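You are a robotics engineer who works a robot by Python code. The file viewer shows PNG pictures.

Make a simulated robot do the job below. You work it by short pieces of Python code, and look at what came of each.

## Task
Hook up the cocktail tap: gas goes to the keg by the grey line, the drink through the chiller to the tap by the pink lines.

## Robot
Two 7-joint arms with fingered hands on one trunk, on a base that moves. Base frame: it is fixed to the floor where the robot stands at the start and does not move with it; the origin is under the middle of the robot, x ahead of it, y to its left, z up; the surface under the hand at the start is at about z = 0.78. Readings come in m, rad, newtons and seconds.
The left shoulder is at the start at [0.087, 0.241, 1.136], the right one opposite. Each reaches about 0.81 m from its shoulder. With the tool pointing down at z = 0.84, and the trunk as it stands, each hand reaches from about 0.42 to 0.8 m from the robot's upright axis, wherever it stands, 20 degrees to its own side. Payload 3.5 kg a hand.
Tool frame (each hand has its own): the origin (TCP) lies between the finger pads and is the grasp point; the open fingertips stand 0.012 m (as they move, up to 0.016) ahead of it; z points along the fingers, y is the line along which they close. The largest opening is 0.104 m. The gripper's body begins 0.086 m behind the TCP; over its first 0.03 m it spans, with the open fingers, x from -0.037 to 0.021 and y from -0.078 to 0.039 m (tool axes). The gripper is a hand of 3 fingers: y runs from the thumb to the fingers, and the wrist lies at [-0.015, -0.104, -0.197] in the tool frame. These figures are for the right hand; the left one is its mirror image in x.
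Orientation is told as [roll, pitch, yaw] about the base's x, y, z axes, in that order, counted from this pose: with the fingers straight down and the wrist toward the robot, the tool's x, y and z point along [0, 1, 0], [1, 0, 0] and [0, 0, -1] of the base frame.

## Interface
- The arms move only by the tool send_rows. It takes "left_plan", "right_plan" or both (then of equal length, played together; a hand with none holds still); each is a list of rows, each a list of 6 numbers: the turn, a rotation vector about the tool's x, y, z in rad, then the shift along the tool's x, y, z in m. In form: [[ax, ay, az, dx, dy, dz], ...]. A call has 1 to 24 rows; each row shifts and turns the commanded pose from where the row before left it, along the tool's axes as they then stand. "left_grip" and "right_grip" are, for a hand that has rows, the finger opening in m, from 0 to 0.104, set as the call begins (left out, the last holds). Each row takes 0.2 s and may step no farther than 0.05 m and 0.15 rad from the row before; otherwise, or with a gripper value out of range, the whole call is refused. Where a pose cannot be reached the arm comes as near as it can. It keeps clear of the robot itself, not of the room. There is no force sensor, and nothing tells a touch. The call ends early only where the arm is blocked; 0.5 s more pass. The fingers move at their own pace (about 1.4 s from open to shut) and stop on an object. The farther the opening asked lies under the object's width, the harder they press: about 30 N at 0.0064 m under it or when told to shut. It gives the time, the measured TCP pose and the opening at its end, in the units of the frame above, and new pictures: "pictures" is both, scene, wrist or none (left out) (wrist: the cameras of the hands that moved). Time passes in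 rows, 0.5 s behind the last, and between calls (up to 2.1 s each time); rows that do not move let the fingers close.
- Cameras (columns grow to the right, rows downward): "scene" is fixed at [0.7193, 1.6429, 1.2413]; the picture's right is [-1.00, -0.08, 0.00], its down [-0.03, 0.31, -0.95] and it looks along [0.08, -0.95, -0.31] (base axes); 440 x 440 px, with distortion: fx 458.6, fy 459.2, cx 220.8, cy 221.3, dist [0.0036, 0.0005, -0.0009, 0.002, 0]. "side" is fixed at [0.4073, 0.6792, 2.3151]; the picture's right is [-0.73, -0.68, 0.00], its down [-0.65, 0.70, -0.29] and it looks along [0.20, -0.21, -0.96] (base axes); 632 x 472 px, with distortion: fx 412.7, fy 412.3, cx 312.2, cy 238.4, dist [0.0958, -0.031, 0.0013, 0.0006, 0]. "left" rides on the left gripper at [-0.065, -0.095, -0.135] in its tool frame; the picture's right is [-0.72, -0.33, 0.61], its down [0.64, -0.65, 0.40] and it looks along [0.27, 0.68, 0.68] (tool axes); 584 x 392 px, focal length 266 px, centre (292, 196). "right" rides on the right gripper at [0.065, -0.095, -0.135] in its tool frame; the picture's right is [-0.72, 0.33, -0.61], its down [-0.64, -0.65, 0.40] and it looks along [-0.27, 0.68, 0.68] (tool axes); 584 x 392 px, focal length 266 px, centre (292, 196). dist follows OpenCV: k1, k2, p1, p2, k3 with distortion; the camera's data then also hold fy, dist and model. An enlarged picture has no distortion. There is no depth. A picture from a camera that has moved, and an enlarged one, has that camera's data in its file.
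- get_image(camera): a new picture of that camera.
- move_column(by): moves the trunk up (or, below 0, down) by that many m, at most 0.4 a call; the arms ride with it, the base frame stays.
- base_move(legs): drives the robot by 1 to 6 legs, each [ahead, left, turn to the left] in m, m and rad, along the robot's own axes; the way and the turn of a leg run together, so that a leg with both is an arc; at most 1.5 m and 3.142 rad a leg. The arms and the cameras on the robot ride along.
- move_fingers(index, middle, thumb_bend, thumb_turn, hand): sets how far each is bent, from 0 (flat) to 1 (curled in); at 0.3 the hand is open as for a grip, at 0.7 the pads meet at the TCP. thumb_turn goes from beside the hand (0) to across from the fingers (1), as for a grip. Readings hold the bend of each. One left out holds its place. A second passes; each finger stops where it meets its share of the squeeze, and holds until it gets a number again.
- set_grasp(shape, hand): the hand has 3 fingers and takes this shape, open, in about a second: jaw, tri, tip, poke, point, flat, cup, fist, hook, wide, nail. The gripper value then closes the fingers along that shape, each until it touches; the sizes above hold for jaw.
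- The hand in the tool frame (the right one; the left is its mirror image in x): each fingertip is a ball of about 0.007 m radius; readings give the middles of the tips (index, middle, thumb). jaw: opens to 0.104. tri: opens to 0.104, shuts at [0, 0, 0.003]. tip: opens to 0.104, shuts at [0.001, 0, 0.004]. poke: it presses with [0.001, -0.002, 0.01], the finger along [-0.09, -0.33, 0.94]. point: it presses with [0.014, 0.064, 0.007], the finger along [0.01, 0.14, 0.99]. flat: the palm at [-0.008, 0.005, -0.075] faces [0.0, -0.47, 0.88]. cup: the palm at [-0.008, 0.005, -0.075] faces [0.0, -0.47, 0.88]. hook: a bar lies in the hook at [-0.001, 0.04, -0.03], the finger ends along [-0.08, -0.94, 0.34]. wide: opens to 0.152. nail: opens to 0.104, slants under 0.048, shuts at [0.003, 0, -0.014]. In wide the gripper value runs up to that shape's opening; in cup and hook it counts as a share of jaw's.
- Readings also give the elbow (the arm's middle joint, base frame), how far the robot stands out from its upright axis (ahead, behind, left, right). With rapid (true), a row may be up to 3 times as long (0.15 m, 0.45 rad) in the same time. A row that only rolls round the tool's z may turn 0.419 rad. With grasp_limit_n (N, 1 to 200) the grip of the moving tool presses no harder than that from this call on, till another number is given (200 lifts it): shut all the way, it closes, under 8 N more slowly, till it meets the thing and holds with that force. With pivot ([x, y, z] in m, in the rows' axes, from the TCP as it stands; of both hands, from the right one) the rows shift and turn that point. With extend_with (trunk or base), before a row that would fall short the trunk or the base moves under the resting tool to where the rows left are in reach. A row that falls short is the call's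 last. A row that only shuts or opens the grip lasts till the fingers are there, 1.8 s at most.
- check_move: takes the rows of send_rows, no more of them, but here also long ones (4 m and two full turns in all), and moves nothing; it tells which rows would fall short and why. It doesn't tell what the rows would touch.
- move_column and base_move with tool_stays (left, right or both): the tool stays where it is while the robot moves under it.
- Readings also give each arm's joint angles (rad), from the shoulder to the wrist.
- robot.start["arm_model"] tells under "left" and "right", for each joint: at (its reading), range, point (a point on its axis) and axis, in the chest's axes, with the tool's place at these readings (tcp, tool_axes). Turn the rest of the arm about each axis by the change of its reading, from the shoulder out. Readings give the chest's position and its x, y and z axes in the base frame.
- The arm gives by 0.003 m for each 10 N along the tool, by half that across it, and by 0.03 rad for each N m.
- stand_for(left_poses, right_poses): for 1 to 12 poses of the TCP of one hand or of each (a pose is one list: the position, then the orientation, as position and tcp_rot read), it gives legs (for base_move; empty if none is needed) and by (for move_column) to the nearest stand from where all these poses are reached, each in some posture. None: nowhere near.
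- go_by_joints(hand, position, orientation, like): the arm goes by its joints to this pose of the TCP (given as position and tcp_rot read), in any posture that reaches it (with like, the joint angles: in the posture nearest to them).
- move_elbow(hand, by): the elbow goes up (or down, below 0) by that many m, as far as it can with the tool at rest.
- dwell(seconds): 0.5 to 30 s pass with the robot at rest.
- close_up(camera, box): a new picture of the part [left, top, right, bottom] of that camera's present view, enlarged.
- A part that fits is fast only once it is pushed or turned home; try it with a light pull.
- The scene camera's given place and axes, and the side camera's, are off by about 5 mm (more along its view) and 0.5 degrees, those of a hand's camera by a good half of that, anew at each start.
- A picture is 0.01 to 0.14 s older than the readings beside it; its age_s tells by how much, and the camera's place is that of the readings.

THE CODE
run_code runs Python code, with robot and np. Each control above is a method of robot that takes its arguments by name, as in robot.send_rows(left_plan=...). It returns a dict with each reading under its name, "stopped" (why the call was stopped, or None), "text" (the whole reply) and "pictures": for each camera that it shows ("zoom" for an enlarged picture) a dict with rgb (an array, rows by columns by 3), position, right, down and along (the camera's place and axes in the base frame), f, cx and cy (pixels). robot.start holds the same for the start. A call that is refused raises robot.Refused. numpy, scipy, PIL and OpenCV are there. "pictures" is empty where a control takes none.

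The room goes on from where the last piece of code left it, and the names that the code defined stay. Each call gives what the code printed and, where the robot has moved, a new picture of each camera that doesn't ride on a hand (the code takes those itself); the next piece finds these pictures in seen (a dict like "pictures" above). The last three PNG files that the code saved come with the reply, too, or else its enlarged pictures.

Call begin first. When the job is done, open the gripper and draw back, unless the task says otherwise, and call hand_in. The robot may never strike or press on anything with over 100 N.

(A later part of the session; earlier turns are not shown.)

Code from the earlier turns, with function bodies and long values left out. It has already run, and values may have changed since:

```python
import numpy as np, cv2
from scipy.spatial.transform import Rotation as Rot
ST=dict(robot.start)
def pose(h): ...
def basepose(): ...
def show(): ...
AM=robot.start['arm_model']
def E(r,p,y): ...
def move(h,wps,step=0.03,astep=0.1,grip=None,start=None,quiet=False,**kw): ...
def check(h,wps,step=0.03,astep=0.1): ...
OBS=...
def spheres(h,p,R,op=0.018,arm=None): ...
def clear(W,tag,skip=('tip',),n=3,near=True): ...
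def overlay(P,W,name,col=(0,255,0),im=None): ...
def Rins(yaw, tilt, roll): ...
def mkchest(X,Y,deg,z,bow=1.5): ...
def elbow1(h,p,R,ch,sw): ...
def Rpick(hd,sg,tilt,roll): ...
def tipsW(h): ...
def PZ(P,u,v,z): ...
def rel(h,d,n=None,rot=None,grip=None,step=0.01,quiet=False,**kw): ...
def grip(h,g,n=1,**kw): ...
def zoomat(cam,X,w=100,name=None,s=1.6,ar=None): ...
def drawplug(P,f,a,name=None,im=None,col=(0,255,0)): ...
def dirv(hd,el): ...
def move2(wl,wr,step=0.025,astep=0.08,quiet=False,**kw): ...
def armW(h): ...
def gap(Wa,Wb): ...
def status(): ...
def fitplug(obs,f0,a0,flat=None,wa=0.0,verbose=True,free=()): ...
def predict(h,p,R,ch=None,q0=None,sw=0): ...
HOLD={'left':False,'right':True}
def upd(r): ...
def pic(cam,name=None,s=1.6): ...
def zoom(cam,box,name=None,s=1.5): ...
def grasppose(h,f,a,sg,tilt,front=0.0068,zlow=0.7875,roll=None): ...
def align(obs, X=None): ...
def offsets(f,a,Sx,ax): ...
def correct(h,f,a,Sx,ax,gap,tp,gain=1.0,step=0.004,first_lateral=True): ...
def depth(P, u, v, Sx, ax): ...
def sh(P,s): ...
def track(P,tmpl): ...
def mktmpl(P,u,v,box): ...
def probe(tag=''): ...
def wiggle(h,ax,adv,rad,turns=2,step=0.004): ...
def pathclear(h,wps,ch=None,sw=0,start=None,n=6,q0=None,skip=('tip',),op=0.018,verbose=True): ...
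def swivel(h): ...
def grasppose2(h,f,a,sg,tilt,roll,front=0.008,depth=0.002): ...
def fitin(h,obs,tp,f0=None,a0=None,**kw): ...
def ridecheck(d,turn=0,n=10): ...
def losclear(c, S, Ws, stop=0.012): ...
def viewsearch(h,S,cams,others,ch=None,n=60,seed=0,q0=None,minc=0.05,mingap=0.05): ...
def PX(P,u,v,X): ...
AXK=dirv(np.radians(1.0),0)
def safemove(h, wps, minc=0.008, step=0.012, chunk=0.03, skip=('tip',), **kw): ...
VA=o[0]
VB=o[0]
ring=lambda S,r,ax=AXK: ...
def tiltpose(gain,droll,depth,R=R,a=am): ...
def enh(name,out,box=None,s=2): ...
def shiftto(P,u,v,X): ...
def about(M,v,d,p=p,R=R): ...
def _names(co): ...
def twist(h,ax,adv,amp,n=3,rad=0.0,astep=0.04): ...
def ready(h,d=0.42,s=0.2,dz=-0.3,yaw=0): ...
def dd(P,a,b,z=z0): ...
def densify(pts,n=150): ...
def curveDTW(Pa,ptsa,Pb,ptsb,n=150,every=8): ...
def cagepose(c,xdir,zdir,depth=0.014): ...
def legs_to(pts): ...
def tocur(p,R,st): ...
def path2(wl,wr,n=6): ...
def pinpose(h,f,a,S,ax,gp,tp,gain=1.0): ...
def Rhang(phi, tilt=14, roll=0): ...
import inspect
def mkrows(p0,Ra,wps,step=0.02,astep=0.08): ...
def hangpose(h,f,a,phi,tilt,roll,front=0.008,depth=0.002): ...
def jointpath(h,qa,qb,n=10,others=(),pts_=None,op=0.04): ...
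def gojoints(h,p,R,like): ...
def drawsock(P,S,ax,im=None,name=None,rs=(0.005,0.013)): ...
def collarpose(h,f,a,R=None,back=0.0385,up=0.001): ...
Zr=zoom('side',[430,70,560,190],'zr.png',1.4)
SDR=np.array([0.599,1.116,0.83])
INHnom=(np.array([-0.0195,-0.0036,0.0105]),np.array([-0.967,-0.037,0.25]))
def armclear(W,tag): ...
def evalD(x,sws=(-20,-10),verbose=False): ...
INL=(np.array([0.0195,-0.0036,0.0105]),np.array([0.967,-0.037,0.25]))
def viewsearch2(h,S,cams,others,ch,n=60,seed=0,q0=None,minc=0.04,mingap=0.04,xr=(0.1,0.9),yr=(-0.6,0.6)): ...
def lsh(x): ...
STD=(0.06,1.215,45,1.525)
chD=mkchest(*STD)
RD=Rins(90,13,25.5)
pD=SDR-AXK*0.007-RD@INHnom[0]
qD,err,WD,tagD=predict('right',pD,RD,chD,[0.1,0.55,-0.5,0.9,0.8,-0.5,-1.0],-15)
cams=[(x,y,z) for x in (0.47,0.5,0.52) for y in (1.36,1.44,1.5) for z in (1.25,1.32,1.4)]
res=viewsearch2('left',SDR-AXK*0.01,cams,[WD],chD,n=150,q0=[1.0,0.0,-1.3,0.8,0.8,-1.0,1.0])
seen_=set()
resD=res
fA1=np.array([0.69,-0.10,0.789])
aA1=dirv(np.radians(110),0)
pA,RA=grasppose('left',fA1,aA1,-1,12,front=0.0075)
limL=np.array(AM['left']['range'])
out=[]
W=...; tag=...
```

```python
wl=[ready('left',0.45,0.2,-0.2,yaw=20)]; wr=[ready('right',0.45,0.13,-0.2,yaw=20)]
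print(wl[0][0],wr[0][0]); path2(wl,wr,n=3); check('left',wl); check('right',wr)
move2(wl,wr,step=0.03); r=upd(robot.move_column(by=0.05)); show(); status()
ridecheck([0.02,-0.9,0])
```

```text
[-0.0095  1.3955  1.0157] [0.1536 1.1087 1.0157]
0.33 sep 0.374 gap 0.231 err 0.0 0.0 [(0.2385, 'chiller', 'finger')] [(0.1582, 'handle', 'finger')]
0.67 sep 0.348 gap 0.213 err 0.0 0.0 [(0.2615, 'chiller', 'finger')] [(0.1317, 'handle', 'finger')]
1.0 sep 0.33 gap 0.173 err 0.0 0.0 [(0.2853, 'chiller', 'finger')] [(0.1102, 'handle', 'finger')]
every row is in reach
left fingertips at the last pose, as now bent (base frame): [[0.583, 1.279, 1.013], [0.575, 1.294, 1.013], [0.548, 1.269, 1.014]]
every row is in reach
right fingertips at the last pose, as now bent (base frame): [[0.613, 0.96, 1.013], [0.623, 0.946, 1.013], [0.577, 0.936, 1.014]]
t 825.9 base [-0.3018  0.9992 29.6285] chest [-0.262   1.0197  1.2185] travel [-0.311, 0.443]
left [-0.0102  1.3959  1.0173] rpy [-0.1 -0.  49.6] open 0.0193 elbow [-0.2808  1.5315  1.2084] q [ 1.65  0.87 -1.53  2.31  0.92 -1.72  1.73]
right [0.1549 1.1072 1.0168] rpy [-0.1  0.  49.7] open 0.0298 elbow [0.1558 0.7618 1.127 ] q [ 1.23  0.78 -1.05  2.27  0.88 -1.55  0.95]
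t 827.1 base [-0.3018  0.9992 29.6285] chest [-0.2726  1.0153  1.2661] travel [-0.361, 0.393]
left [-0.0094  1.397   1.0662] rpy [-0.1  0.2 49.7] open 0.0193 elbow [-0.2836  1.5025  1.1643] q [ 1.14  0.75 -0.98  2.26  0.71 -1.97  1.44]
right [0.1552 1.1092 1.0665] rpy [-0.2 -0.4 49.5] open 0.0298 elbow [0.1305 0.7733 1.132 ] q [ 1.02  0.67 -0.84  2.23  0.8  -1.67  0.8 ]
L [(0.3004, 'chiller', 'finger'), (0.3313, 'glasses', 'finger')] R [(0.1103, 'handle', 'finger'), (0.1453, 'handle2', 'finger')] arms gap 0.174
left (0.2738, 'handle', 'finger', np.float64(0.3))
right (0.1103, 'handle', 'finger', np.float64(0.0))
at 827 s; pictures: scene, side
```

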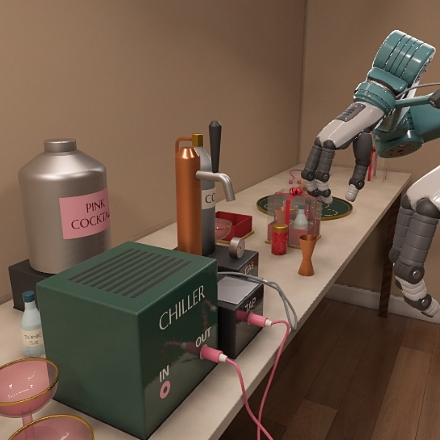

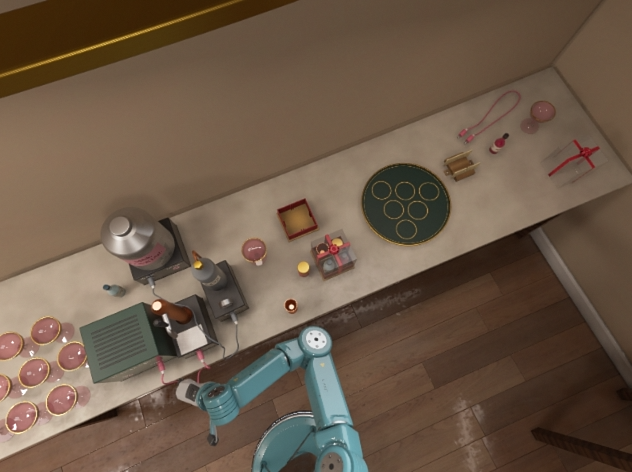

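```python
def ridepath(pts,extra=None,n=12):
    b0=basepose(); Ws={h:armW(h) for h in ('left','right')}
    if extra is not None: Ws['extra']=(extra,['line']*len(extra))
    prev=np.array([b0[0],b0[1],np.degrees(b0[2])]); worst_all=9
    for P_ in pts:
        P_=np.array(P_,float); mid=np.array([P_[0],P_[1],prev[2]]); w={h:(9,) for h in Ws}
        for a_,b_ in ((prev,mid),(mid,P_)):
            for t in np.linspace(0,1,n+1):
                s=a_+(b_-a_)*t; Rz=Rot.from_euler('z',np.radians(s[2])-b0[2]).as_matrix()
                for h,(W,tag) in Ws.items():
                    V=W.copy(); V[:,:3]=(V[:,:3]-[b0[0],b0[1],0])@Rz.T+[s[0],s[1],0]; w[h]=min(w[h],clear(V,tag,skip=(),n=1)[0])
        print(P_,w); prev=P_; worst_all=min(worst_all,*[v[0] for v in w.values()])
    return worst_all
route=[(-0.28,0.15,29.6),(-0.08,0.1,-48),(0.02,0.0,-48)]
if ridepath(route)>0.04:
    r=upd(robot.base_move(legs=legs_to(route[:2]))); print(r['stopped']); show(); status()
```

```text
[-0.28  0.15 29.6 ] {'left': (0.2725, 'handle', 'finger'), 'right': (0.1103, 'handle', 'finger')}
[ -0.08   0.1  -48.  ] {'left': (0.1605, 'gift', 'tip'), 'right': (0.1873, 'giftR', 'finger')}
[  0.02   0.   -48.  ] {'left': (0.1641, 'rose', 'tip'), 'right': (0.1092, 'wallR', 'elbow')}
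None
t 835.9 base [ -0.0889   0.0981 -47.4343] chest [-0.0716  0.0772  1.2662] travel [-0.36, 0.394]
left [ 0.3582 -0.0949  1.0669] rpy [ -0.1   0.  -27.6] open 0.0193 elbow [0.4039 0.192  1.1608] q [ 1.14  0.74 -0.98  2.26  0.71 -1.97  1.44]
right [ 0.1131 -0.32    1.0667] rpy [ -0.1  -0.5 -27.5] open 0.0298 elbow [-0.2158 -0.3731  1.1331] q [ 1.02  0.67 -0.84  2.23  0.8  -1.67  0.8 ]
L [(0.2484, 'rose', 'finger'), (0.2564, 'jig', 'finger')] R [(0.2103, 'wallR', 'elbow'), (0.2334, 'giftR', 'finger')] arms gap 0.176
at 836 s; pictures: scene, side
```

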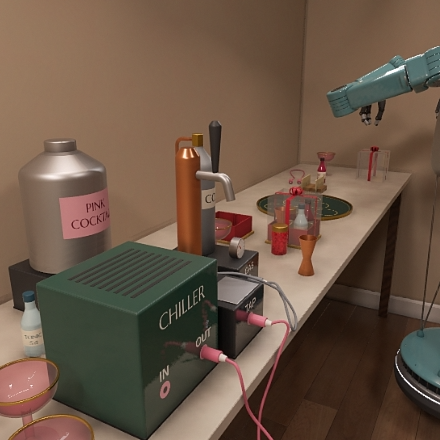

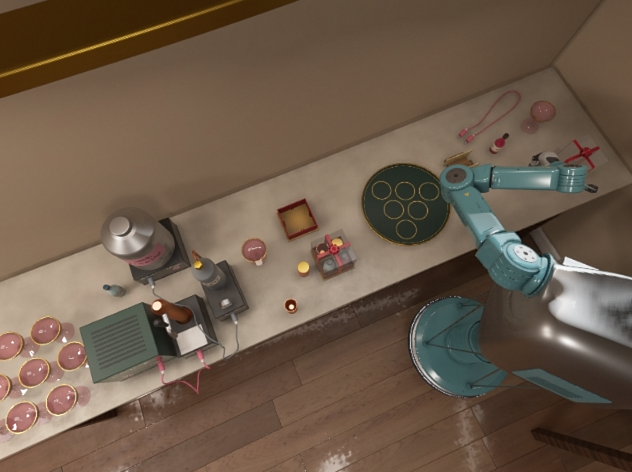

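```python
r=upd(robot.base_move(legs=legs_to([(0.02,-0.01,-48)]))); print(r['stopped']); show(); status()
wl=[(pA+[-0.02,0.02,0.22],RA),(pA+[0,0.01,0.15],RA)]
pathclear('left',wl+[(pA,RA)],sw=-18); check('left',wl+[(pA,RA)])
```

```text
None
t 837.6 base [  0.0135  -0.0122 -47.5489] chest [ 0.0386 -0.0338  1.2673] travel [-0.36, 0.394]
left [ 0.4677 -0.205   1.0681] rpy [ -0.1   0.1 -27.7] open 0.0193 elbow [0.511  0.0821 1.1589] q [ 1.14  0.75 -0.98  2.26  0.71 -1.97  1.44]
right [ 0.2216 -0.428   1.0666] rpy [ -0.2  -0.3 -27.7] open 0.0298 elbow [-0.1085 -0.4804  1.1316] q [ 1.02  0.67 -0.84  2.23  0.8  -1.67  0.8 ]
L [(0.1686, 'rose', 'finger'), (0.2101, 'giftR', 'finger')] R [(0.0995, 'wallR', 'elbow'), (0.1581, 'giftR', 'finger')] arms gap 0.175
[ 0.676 -0.098  1.012] (0.1019, 'wall', 'finger') ikerr 0.0 q [ 1.15  0.85 -1.05  1.59  0.54 -1.99  1.55]
[ 0.696 -0.108  0.942] (0.0819, 'wall', 'finger') ikerr 0.0 q [ 1.06  0.76 -1.07  1.38  0.45 -1.81  1.55]
[ 0.696 -0.118  0.792] (0.0044, 'counter', 'finger') ikerr 0.0 q [ 0.93  0.51 -1.12  0.87  0.31 -1.42  1.62]
every row is in reach
left fingertips at the last pose, as now bent (base frame): [[0.603, -0.4, 0.787], [0.604, -0.383, 0.791], [0.568, -0.392, 0.787]]
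at 838 s; pictures: scene, side
```

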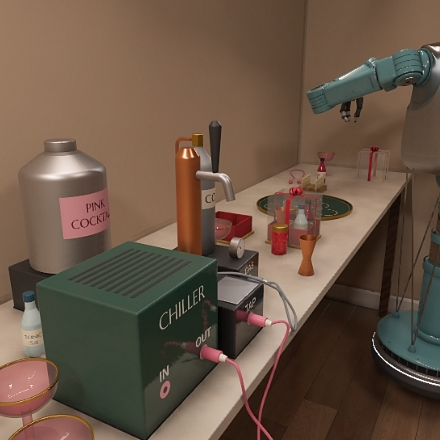

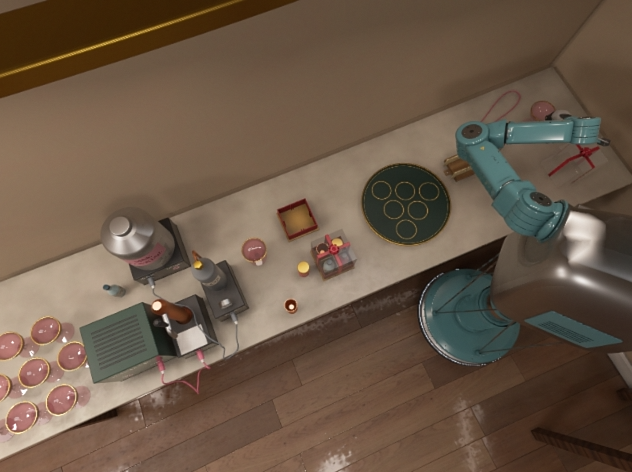

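```python
move('left',[(pA+[-0.04,0.0,0.2],RA),(pA+[-0.035,-0.03,0.12],RA)],step=0.025,grip=0.029); status()
Za=zoomat('left',np.array([0.675,-0.12,0.789]),150,'za.png',1.5); Pfull=pic('left','l.png',1.5)
move('left',[(pA+[0.03,-0.02,0.06],RA)],step=0.02); status()
Zb=zoomat('left',np.array([0.675,-0.12,0.789]),150,'zb.png',1.5)
```

```text
left at [ 0.6606 -0.1476  0.9112] err mm [ 0.8 -0.4  0.3] rot err 0.39 open 0.0274 q [ 1.18  0.66 -1.35  1.32  0.58 -1.77  1.75]
L [(0.0657, 'rose', 'thumb'), (0.0895, 'jig', 'thumb')] R [(0.1, 'wallR', 'elbow'), (0.1591, 'giftR', 'finger')] arms gap 0.318
left at [ 0.7271 -0.1394  0.8497] err mm [-0.7  1.3  1.8] rot err 0.53 open 0.0274 q [ 1.16  0.52 -1.38  0.8   0.57 -1.42  1.59]
L [(0.0504, 'wall', 'finger'), (0.0624, 'counter', 'finger')] R [(0.1015, 'wallR', 'elbow'), (0.159, 'giftR', 'finger')] arms gap 0.362
at 842 s; pictures: scene, side, za.png, l.png, zb.png
```

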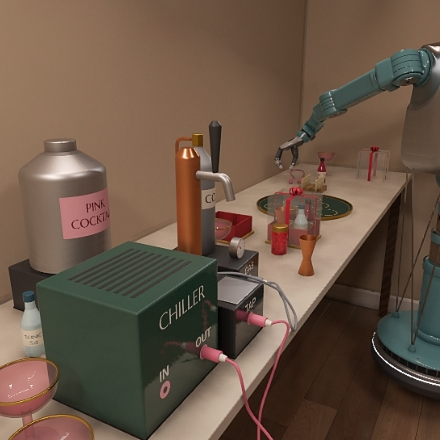

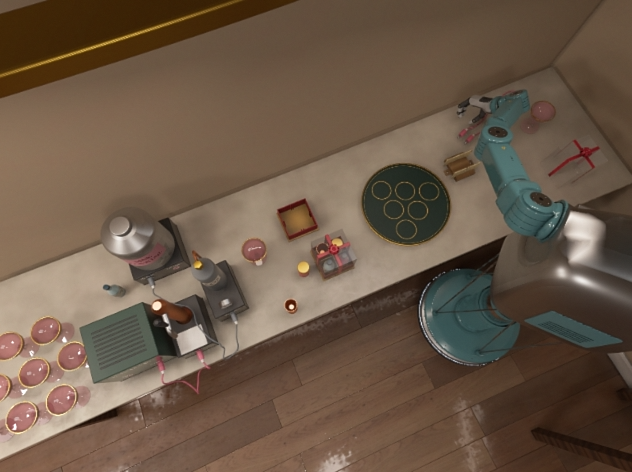

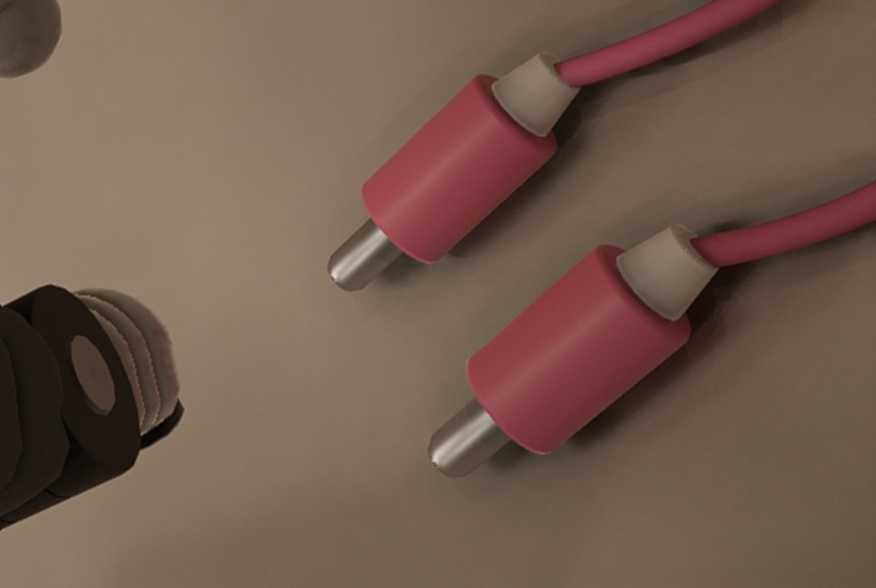

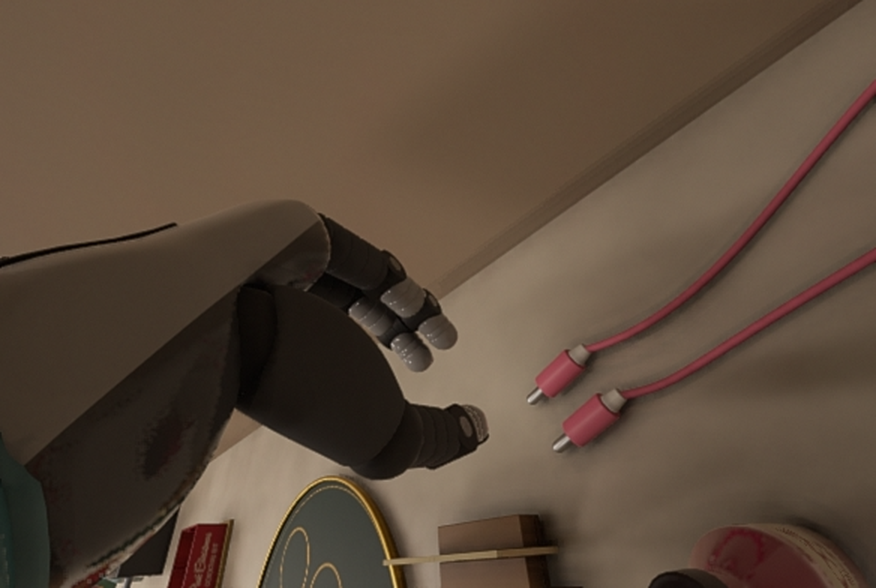

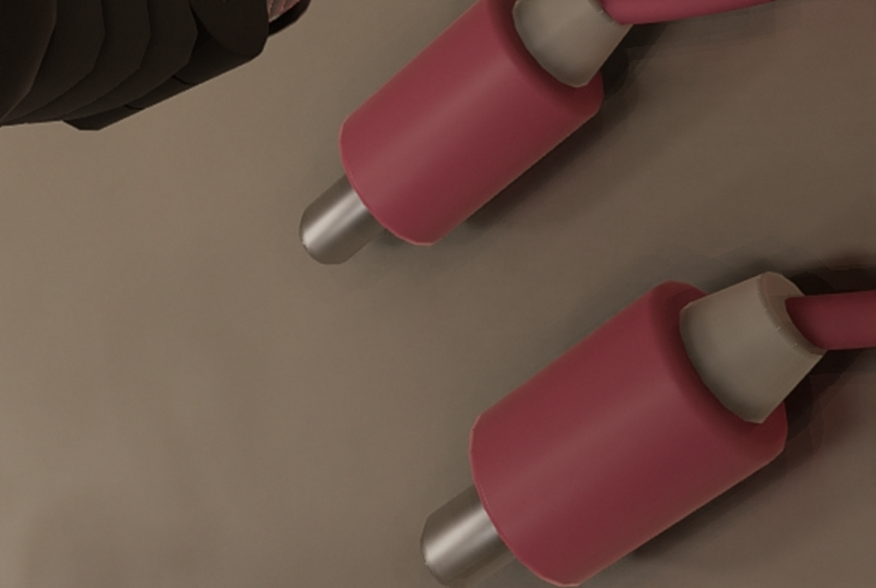

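```python
o1=[(Za,'b',368,181),(Za,'b',420,130),(Za,'b',472,79),(Za,'b',440,259),(Za,'b',500,203),(Za,'b',552,156),(Za,'fc',362,195),(Za,'fc',385,238),(Za,'fc',425,262),(Za,-0.040,563,73),(Za,'p',369,220),(Za,'p',335,252),(Za,'p',400,253),(Za,'p',363,287),
(Zb,'b',346,120),(Zb,'b',410,62),(Zb,'b',472,5),(Zb,'b',436,241),(Zb,'b',520,172),(Zb,'b',596,111),(Zb,'fc',341,145),(Zb,'fc',365,205),(Zb,'fc',415,244),(Zb,'p',344,176),(Zb,'p',310,205),(Zb,'p',384,230),(Zb,'p',346,260)]
fA1,aA1=fitplug(o1,np.array([0.69,-0.11,0.789]),dirv(np.radians(110),0)); fA1f,aA1f=fitplug(o1,fA1,aA1,flat=0.789)
o2=[(Za,'b',472,355),(Za,'b',535,299),(Za,'b',597,247),(Za,'b',551,451),(Za,'b',620,396),(Za,'b',686,343),(Za,'fc',467,372),(Za,'fc',495,422),(Za,'fc',538,454),(Za,-0.040,701,249),
(Zb,'b',480,416),(Zb,'b',570,348),(Zb,'b',655,286),(Zb,'b',583,582),(Zb,'b',680,518),(Zb,'b',778,456),(Zb,'fc',472,450),(Zb,'fc',500,530)]
fA2,aA2=fitplug(o2,np.array([0.655,-0.12,0.789]),dirv(np.radians(110),0),flat=0.789)
print('sep',np.cross(aA1f,fA2-fA1f)[2])
drawplug(Zb,fA2,aA2,'zb2.png',im=drawplug(Zb,fA1f,aA1f));
print('bottle cap',PZ(Pfull,672,580,0.89))
```

```text
face [ 0.6906 -0.1126  0.7861] axis [-0.3871  0.9204  0.0544] heading 112.8 elev 3.1 rms mm 0.25 shift []
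face [ 0.6899 -0.1151  0.7889] axis [-0.3592  0.9333  0.0007] heading 111.1 elev 0.0 rms mm 0.38 shift []
face [ 0.6552 -0.1286  0.7889] axis [-0.3578  0.9338  0.0013] heading 111.0 elev 0.1 rms mm 0.36 shift []
sep 0.03724661986898756
bottle cap [ 0.5873 -0.2101  0.89  ]
at 842 s; pictures: zb2.png
```

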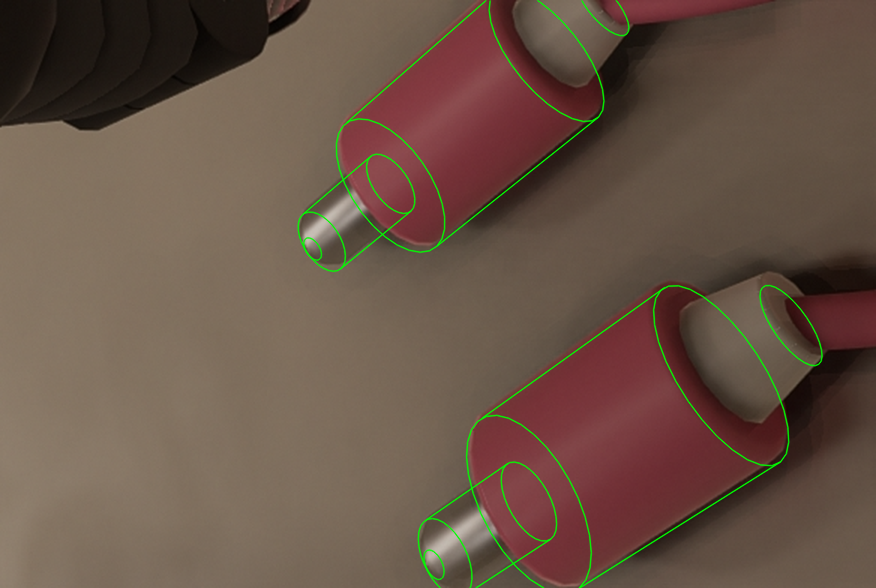

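```python
for z in (0.87,0.88,0.89,0.9): print(z,PZ(Zr,506,359,z))
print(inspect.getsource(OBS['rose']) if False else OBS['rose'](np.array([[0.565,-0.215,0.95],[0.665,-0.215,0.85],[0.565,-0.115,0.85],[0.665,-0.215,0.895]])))
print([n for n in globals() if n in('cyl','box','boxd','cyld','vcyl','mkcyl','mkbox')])
Pf2=pic('left','l2.png',1.5)
pA,RA=grasppose('left',fA1f,aA1f,-1,12,front=0.0075); sideA=np.cross(aA1f,[0,0,1]); print(sideA)
W,tag=spheres('left',pA+sideA*0.003,RA,op=0.03); tg=np.array(tag)
print(W[tg=='cam'],W[tg=='wrist'],W[tg=='flange'])
```

```text
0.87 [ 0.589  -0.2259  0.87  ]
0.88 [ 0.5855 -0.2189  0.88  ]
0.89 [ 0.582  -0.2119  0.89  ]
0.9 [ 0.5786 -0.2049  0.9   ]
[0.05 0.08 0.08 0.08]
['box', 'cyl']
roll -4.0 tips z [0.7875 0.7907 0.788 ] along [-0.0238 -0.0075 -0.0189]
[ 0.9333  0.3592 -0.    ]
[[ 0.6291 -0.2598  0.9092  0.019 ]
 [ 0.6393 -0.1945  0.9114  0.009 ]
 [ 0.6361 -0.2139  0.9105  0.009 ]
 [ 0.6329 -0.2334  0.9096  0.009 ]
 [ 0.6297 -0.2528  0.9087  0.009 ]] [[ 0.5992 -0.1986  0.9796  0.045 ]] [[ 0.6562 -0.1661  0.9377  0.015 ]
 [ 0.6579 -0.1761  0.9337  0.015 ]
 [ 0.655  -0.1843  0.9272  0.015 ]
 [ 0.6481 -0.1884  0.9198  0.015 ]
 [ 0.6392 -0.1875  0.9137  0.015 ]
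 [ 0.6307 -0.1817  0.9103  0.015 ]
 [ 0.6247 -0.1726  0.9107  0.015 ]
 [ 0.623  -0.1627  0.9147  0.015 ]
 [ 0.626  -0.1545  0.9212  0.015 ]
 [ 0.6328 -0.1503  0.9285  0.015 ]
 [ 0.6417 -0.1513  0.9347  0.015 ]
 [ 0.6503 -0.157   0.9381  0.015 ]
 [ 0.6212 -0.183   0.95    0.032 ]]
at 842 s; pictures: l2.png
```

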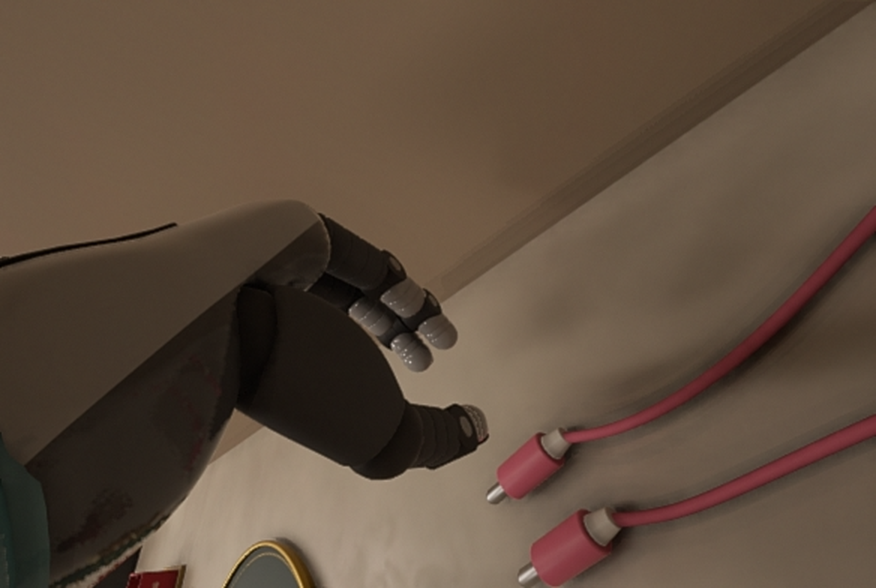

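```python
def _rose(P_):
    r_=np.hypot(P_[:,0]-0.583,P_[:,1]+0.211)-0.02; h_=P_[:,2]-0.893
    return np.hypot(np.maximum(r_,0),np.maximum(h_,0))+np.minimum(np.maximum(r_,h_),0)
OBS['rose']=_rose
pAg=pA+sideA*0.003
move('left',[(pAg+[0,0,0.045],RA),(pAg+[0,0,0.02],RA)],step=0.012); status(); print(ST['left_fingertips'])
Za=zoom('left',[270,195,450,320],'za.png',1.5)
im=drawplug(Za,fA2,aA2,im=drawplug(Za,fA1f,aA1f)); Wt=tipsW('left'); Wt[:,2]-=0.02; overlay(Za,Wt,'za2.png',col=(255,255,0),im=im);
```

```text
left at [ 0.6977 -0.132   0.8123] err mm [ 1.6  0.  -0.8] rot err 0.27 open 0.0274 q [ 1.08  0.52 -1.39  0.88  0.52 -1.43  1.71]
L [(0.0253, 'counter', 'finger'), (0.0359, 'rose', 'flange')] R [(0.1015, 'wallR', 'elbow'), (0.1591, 'giftR', 'finger')] arms gap 0.364
[[-0.006, 0.0216, 0.0035], [0.0112, 0.0204, 0.0035], [-0.001, -0.0217, 0.0032]]
at 844 s; pictures: scene, side, za.png, za2.png
```

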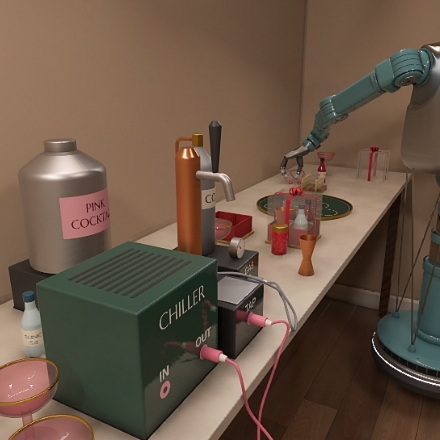

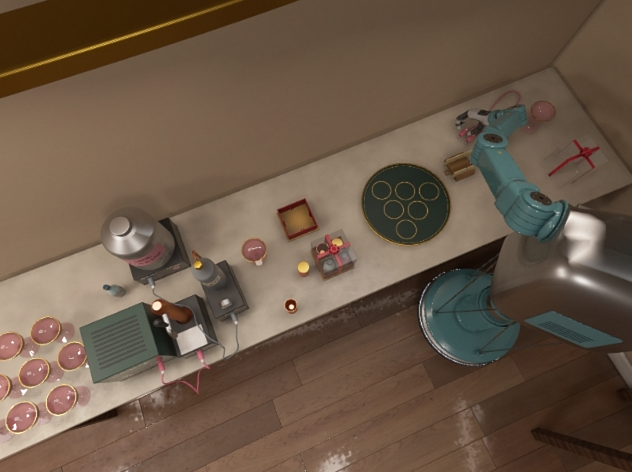

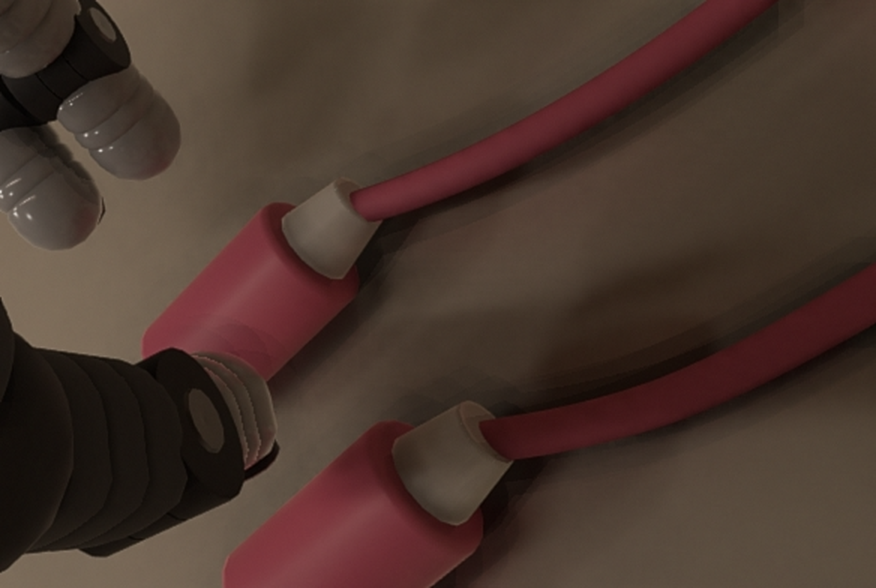

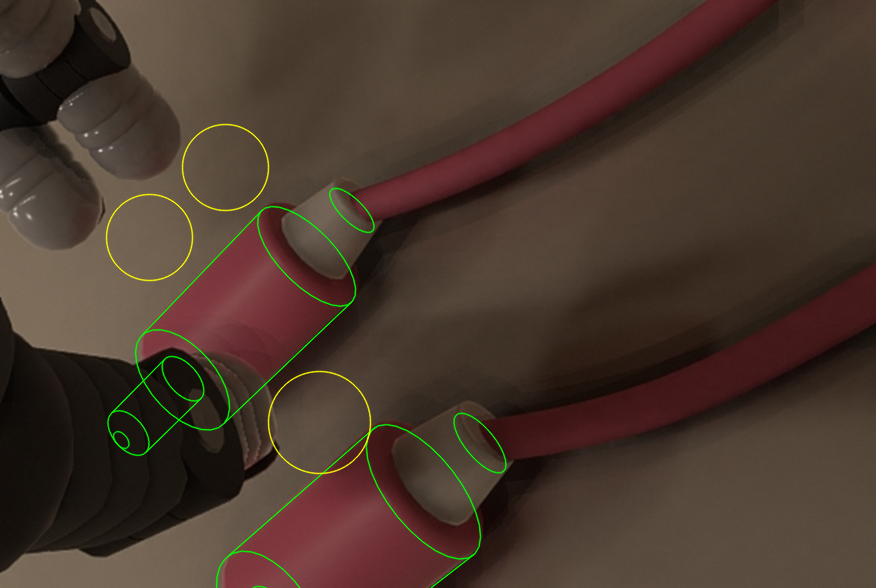

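```python
pAg=pA+sideA*0.003-aA1f*0.0008
move('left',[(pAg+[0,0,0.012],RA),(pAg,RA)],step=0.005)
e=pAg-pose('left')[0]
if abs(e[2])>0.0006: rel('left',[0,0,e[2]],n=1)
print(tipsW('left')[:,2]); Z0=zoom('left',[230,195,410,320],'z0.png',1.5)
grip('left',0.0,n=1,grasp_limit_n=10); grip('left',0.0,n=2); print(tipsW('left')[:,2])
Za=zoom('left',[230,195,410,320],'za.png',1.5)
```

```text
left at [ 0.6994 -0.1322  0.794 ] err mm [ 0.3 -0.5 -2.5] rot err 0.27 open 0.0279 q [ 1.06  0.46 -1.38  0.73  0.51 -1.35  1.69]
left at [ 0.7002 -0.1336  0.7948] err mm [-0.8  1.4 -3.3] rot err 0.24 open 0.0283 q [ 1.06  0.45 -1.38  0.72  0.51 -1.34  1.68]
[0.7917 0.7951 0.7909]
left open 0.0101 tips [[-0.0067, 0.0092, 0.0035], [0.0108, 0.01, 0.0042], [0.0028, -0.0179, 0.0037]] bend [0.68, 0.68, 0.63, 1.0]
left open 0.01 tips [[-0.0063, 0.0106, 0.0033], [0.0108, 0.01, 0.0042], [0.0028, -0.0179, 0.0037]] bend [0.69, 0.68, 0.63, 1.0]
[0.7914 0.794  0.791 ]
at 848 s; pictures: scene, side, z0.png, za.png
```

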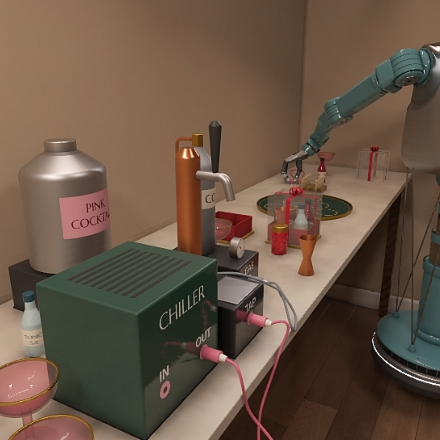

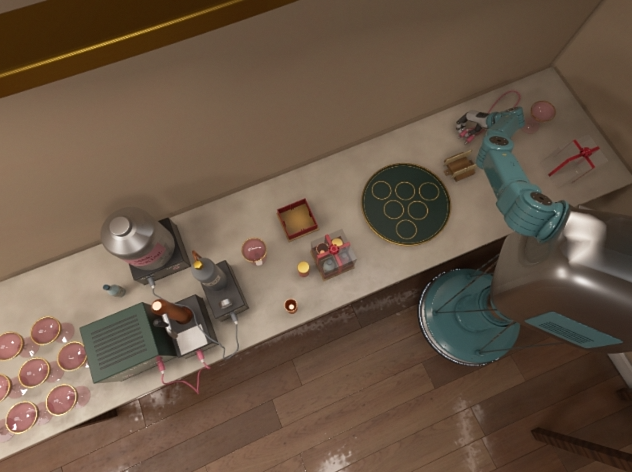

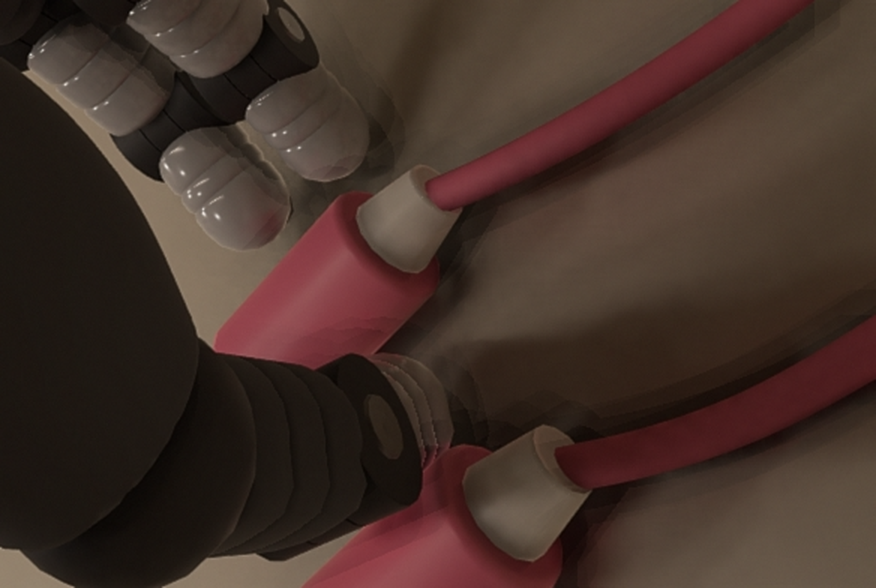

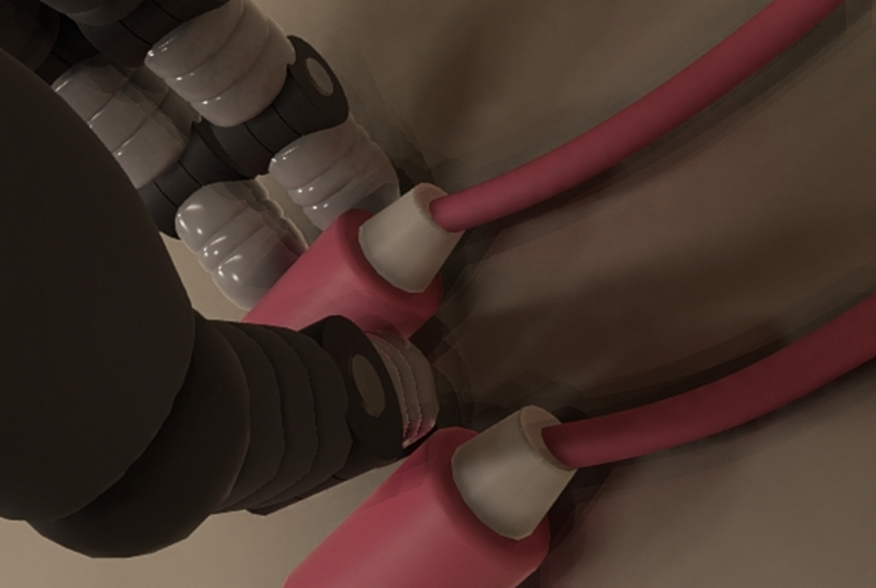

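```python
HOLD['left']=True
Ps=pic('side',None,1.0)
for u,v in ((0,97),(175,48),(345,1),(420,0),(500,0),(560,0)):
    print((u,v),[PX(Ps,u,v,X).round(2) for X in (0.824,0.72,0.6)])
rel('left',[0,0,0.05],n=5); print(ST['left_fingertips'])
Za=zoom('left',[230,195,410,320],'za.png',1.5)
Pr=pic('right','r.png',1.5)
```

```text
(0, 97) [array([0.82, 1.16, 1.56]), array([0.72, 1.11, 1.67]), array([0.6 , 1.05, 1.79])]
(175, 48) [array([0.82, 0.8 , 1.55]), array([0.72, 0.8 , 1.66]), array([0.6 , 0.8 , 1.78])]
(345, 1) [array([0.82, 0.4 , 1.52]), array([0.72, 0.45, 1.63]), array([0.6 , 0.51, 1.76])]
(420, 0) [array([0.82, 0.18, 1.44]), array([0.72, 0.26, 1.56]), array([0.6 , 0.36, 1.7 ])]
(500, 0) [array([ 0.82, -0.11,  1.32]), array([0.72, 0.02, 1.46]), array([0.6 , 0.16, 1.62])]
(560, 0) [array([ 0.82, -0.37,  1.21]), array([ 0.72, -0.21,  1.37]), array([ 0.6 , -0.02,  1.55])]
left at [ 0.6997 -0.1323  0.8403] err mm [-0.7 -2.3  4.9] rot err 0.18 open 0.0096 q [ 1.11  0.58 -1.39  0.98  0.55 -1.5   1.7 ]
[[-0.006, 0.0115, 0.0044], [0.0108, 0.01, 0.0042], [0.0006, -0.0169, 0.0026]]
at 849 s; pictures: scene, side, za.png, r.png
```

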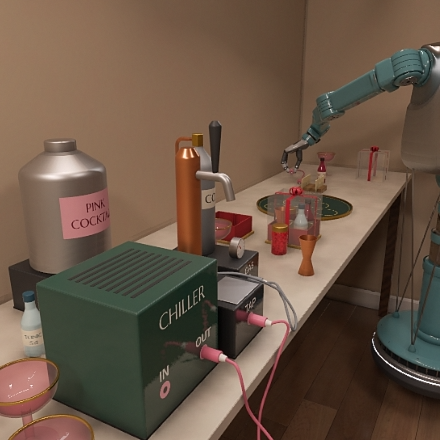

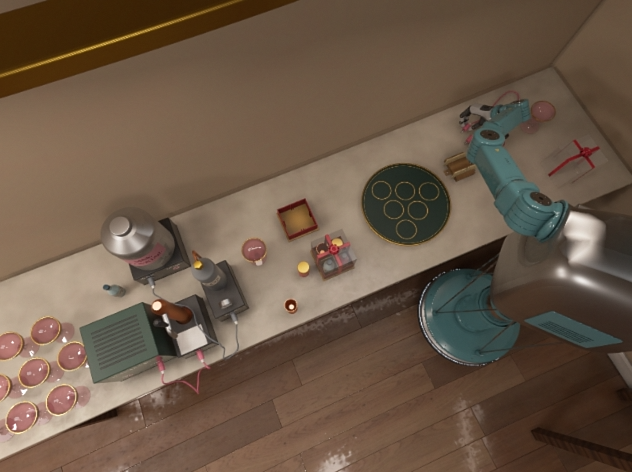

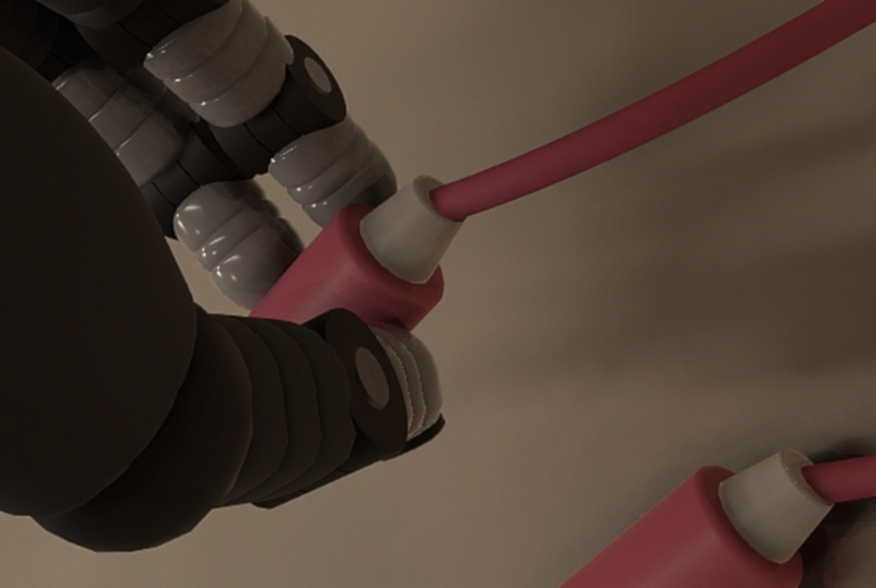

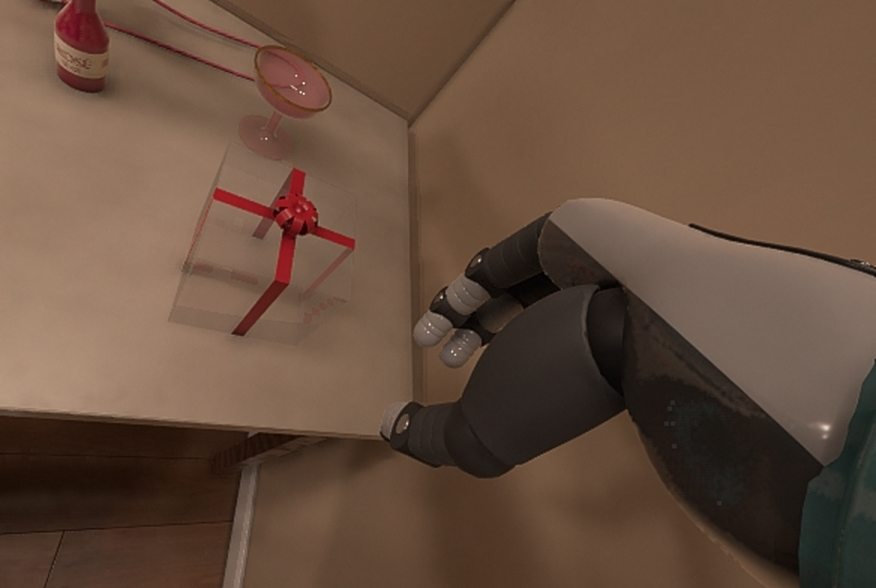

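```python
R1_=Rpick(111,-1,12,-30); wl=[(np.array([0.69,-0.10,1.04]),R1_)]
pathclear('left',wl,sw=-18); check('left',wl)
move('left',wl,step=0.02); status()
r=upd(robot.move_column(by=0.29)); print(r['stopped']); show(); status(); print(ST['left_fingertips'])
Za=zoom('left',[230,195,410,320],'za.png',1.5); Pl=pic('left','l.png',1.5); Pr=pic('right','r.png',1.5)
```

```text
[ 0.69 -0.1   1.04] (0.0637, 'jig', 'thumb') ikerr 0.0733 q [ 1.1   0.75 -1.12  1.65  0.02 -2.01  1.55]
every row is in reach
left fingertips at the last pose, as now bent (base frame): [[0.6, -0.381, 1.041], [0.599, -0.364, 1.043], [0.575, -0.373, 1.029]]
left at [ 0.6893 -0.1001  1.0389] err mm [0.7 0.1 1.1] rot err 0.36 open 0.0096 q [ 1.62  0.78 -1.87  1.63  0.59 -2.02  1.98]
L [(0.1056, 'wall', 'finger'), (0.1719, 'rose', 'thumb')] R [(0.1, 'wallR', 'elbow'), (0.1582, 'giftR', 'finger')] arms gap 0.306
None
t 856.1 base [  0.0139  -0.0126 -47.5489] chest [ 0.0185 -0.0112  1.5528] travel [-0.65, 0.104]
left [ 0.6914 -0.0993  1.3288] rpy [ 12.5 -30.3  20.7] open 0.0096 elbow [0.501  0.0797 1.5004] q [ 1.35  0.72 -1.59  1.47  0.38 -2.01  1.78]
right [ 0.223  -0.43    1.3563] rpy [ -0.2  -0.3 -27.7] open 0.0298 elbow [-0.1097 -0.4506  1.404 ] q [ 0.89  0.58 -0.74  2.11  0.75 -1.68  0.66]
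L [(0.1034, 'wall', 'finger'), (0.384, 'wallR', 'cam')] R [(0.1312, 'wallR', 'elbow'), (0.4355, 'giftR', 'finger')] arms gap 0.305
[[-0.0066, 0.0102, 0.0038], [0.0108, 0.01, 0.0042], [0.0018, -0.017, 0.0029]]
at 857 s; pictures: scene, side, za.png, l.png, r.png
```

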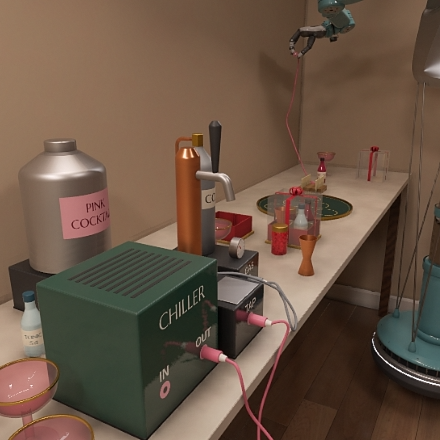

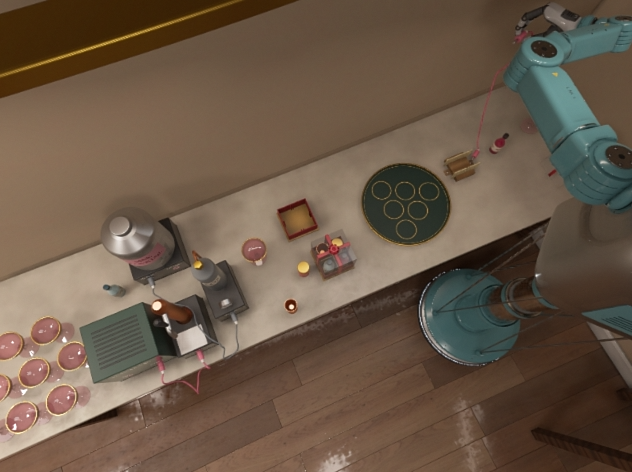

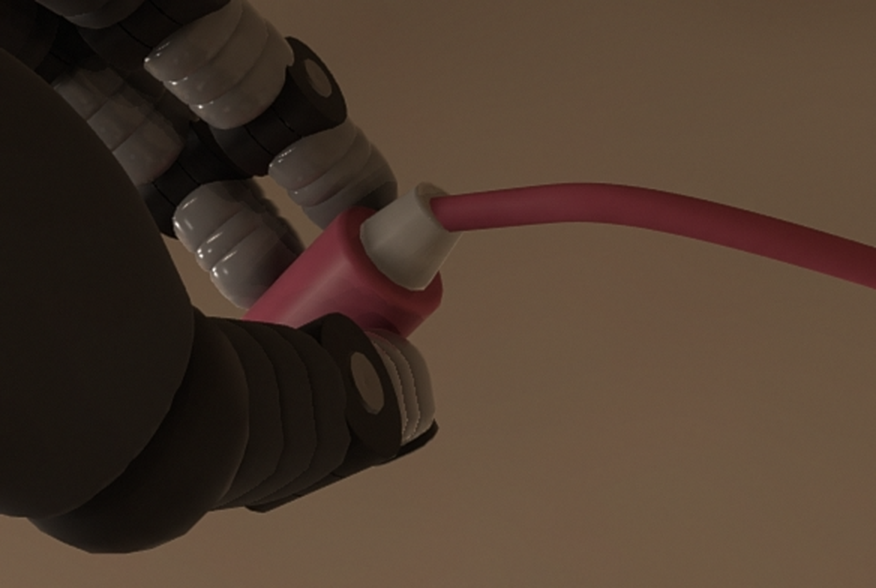

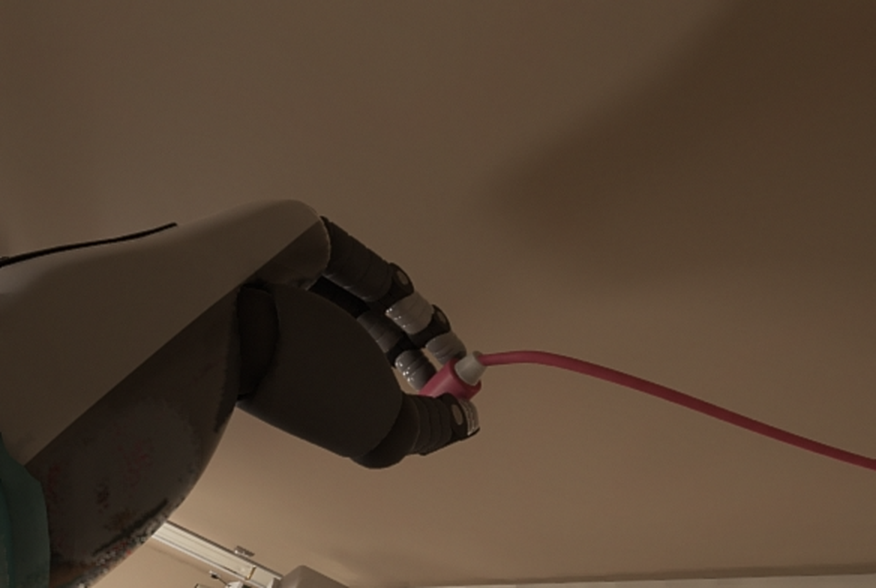

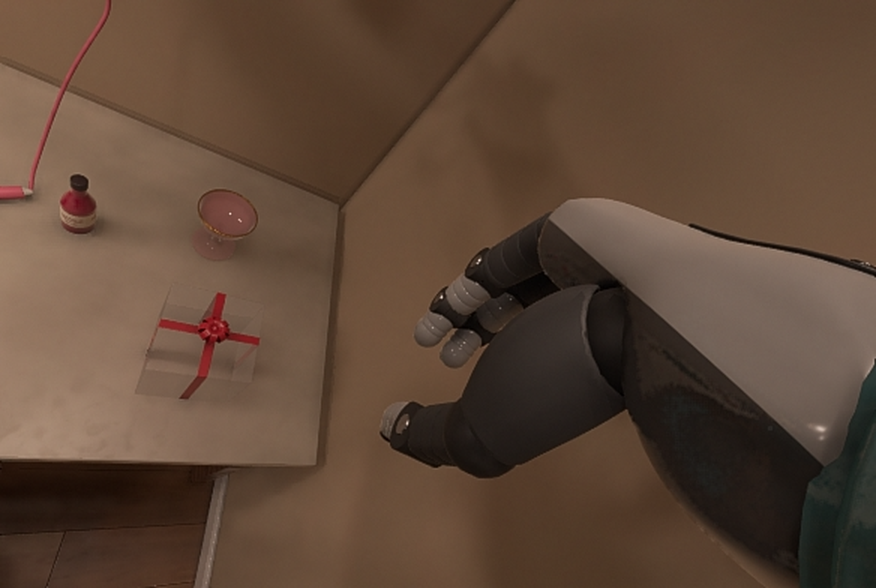

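```python
Zr2=zoom('side',[435,110,525,195],'zr.png',1.3); Zs2=zoom('scene',[270,120,350,200],'zs.png',1.5)
for hd,roll in ((111,-45),(90,-40),(75,-40),(60,-40)):
    print(hd,roll); pathclear('left',[(np.array([0.64,-0.08,1.42]),Rpick(hd,-1,12,roll)),(np.array([0.62,-0.08,1.54]),Rpick(hd,-1,12,roll))],sw=-10,n=3)
```

```text
111 -45
[ 0.64 -0.08  1.42] (0.122, 'wall', 'finger') ikerr 0.2341 q [ 1.24  0.73 -1.36  1.85 -0.1  -2.01  1.49]
[ 0.62 -0.08  1.54] (0.1661, 'wall', 'finger') ikerr 0.3369 q [ 1.53  0.67 -1.33  1.96 -0.07 -2.01  1.22]
90 -40
[ 0.64 -0.08  1.42] (0.1217, 'wall', 'finger') ikerr 0.0551 q [ 1.16  0.98 -1.25  2.12 -0.02 -2.01  1.43]
[ 0.62 -0.08  1.54] (0.1662, 'wall', 'finger') ikerr 0.1388 q [ 1.53  0.94 -1.26  2.18  0.22 -2.01  1.27]
75 -40
[ 0.64 -0.08  1.42] (0.1221, 'wall', 'finger') ikerr 0.0132 q [ 0.97  1.15 -1.08  2.27 -0.02 -1.8   1.35]
[ 0.62 -0.08  1.54] (0.1642, 'wall', 'finger') ikerr 0.0 q [ 1.49  1.14 -1.2   2.31  0.31 -1.96  1.23]
60 -40
[ 0.64 -0.08  1.42] (0.1225, 'wall', 'finger') ikerr 0.0 q [ 0.53  1.3  -0.62  2.34  0.01 -1.41  1.26]
[ 0.62 -0.08  1.54] (0.1632, 'wall', 'finger') ikerr 0.0 q [ 1.41  1.36 -1.1   2.39  0.43 -1.58  1.16]
at 858 s; pictures: zr.png, zs.png
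```

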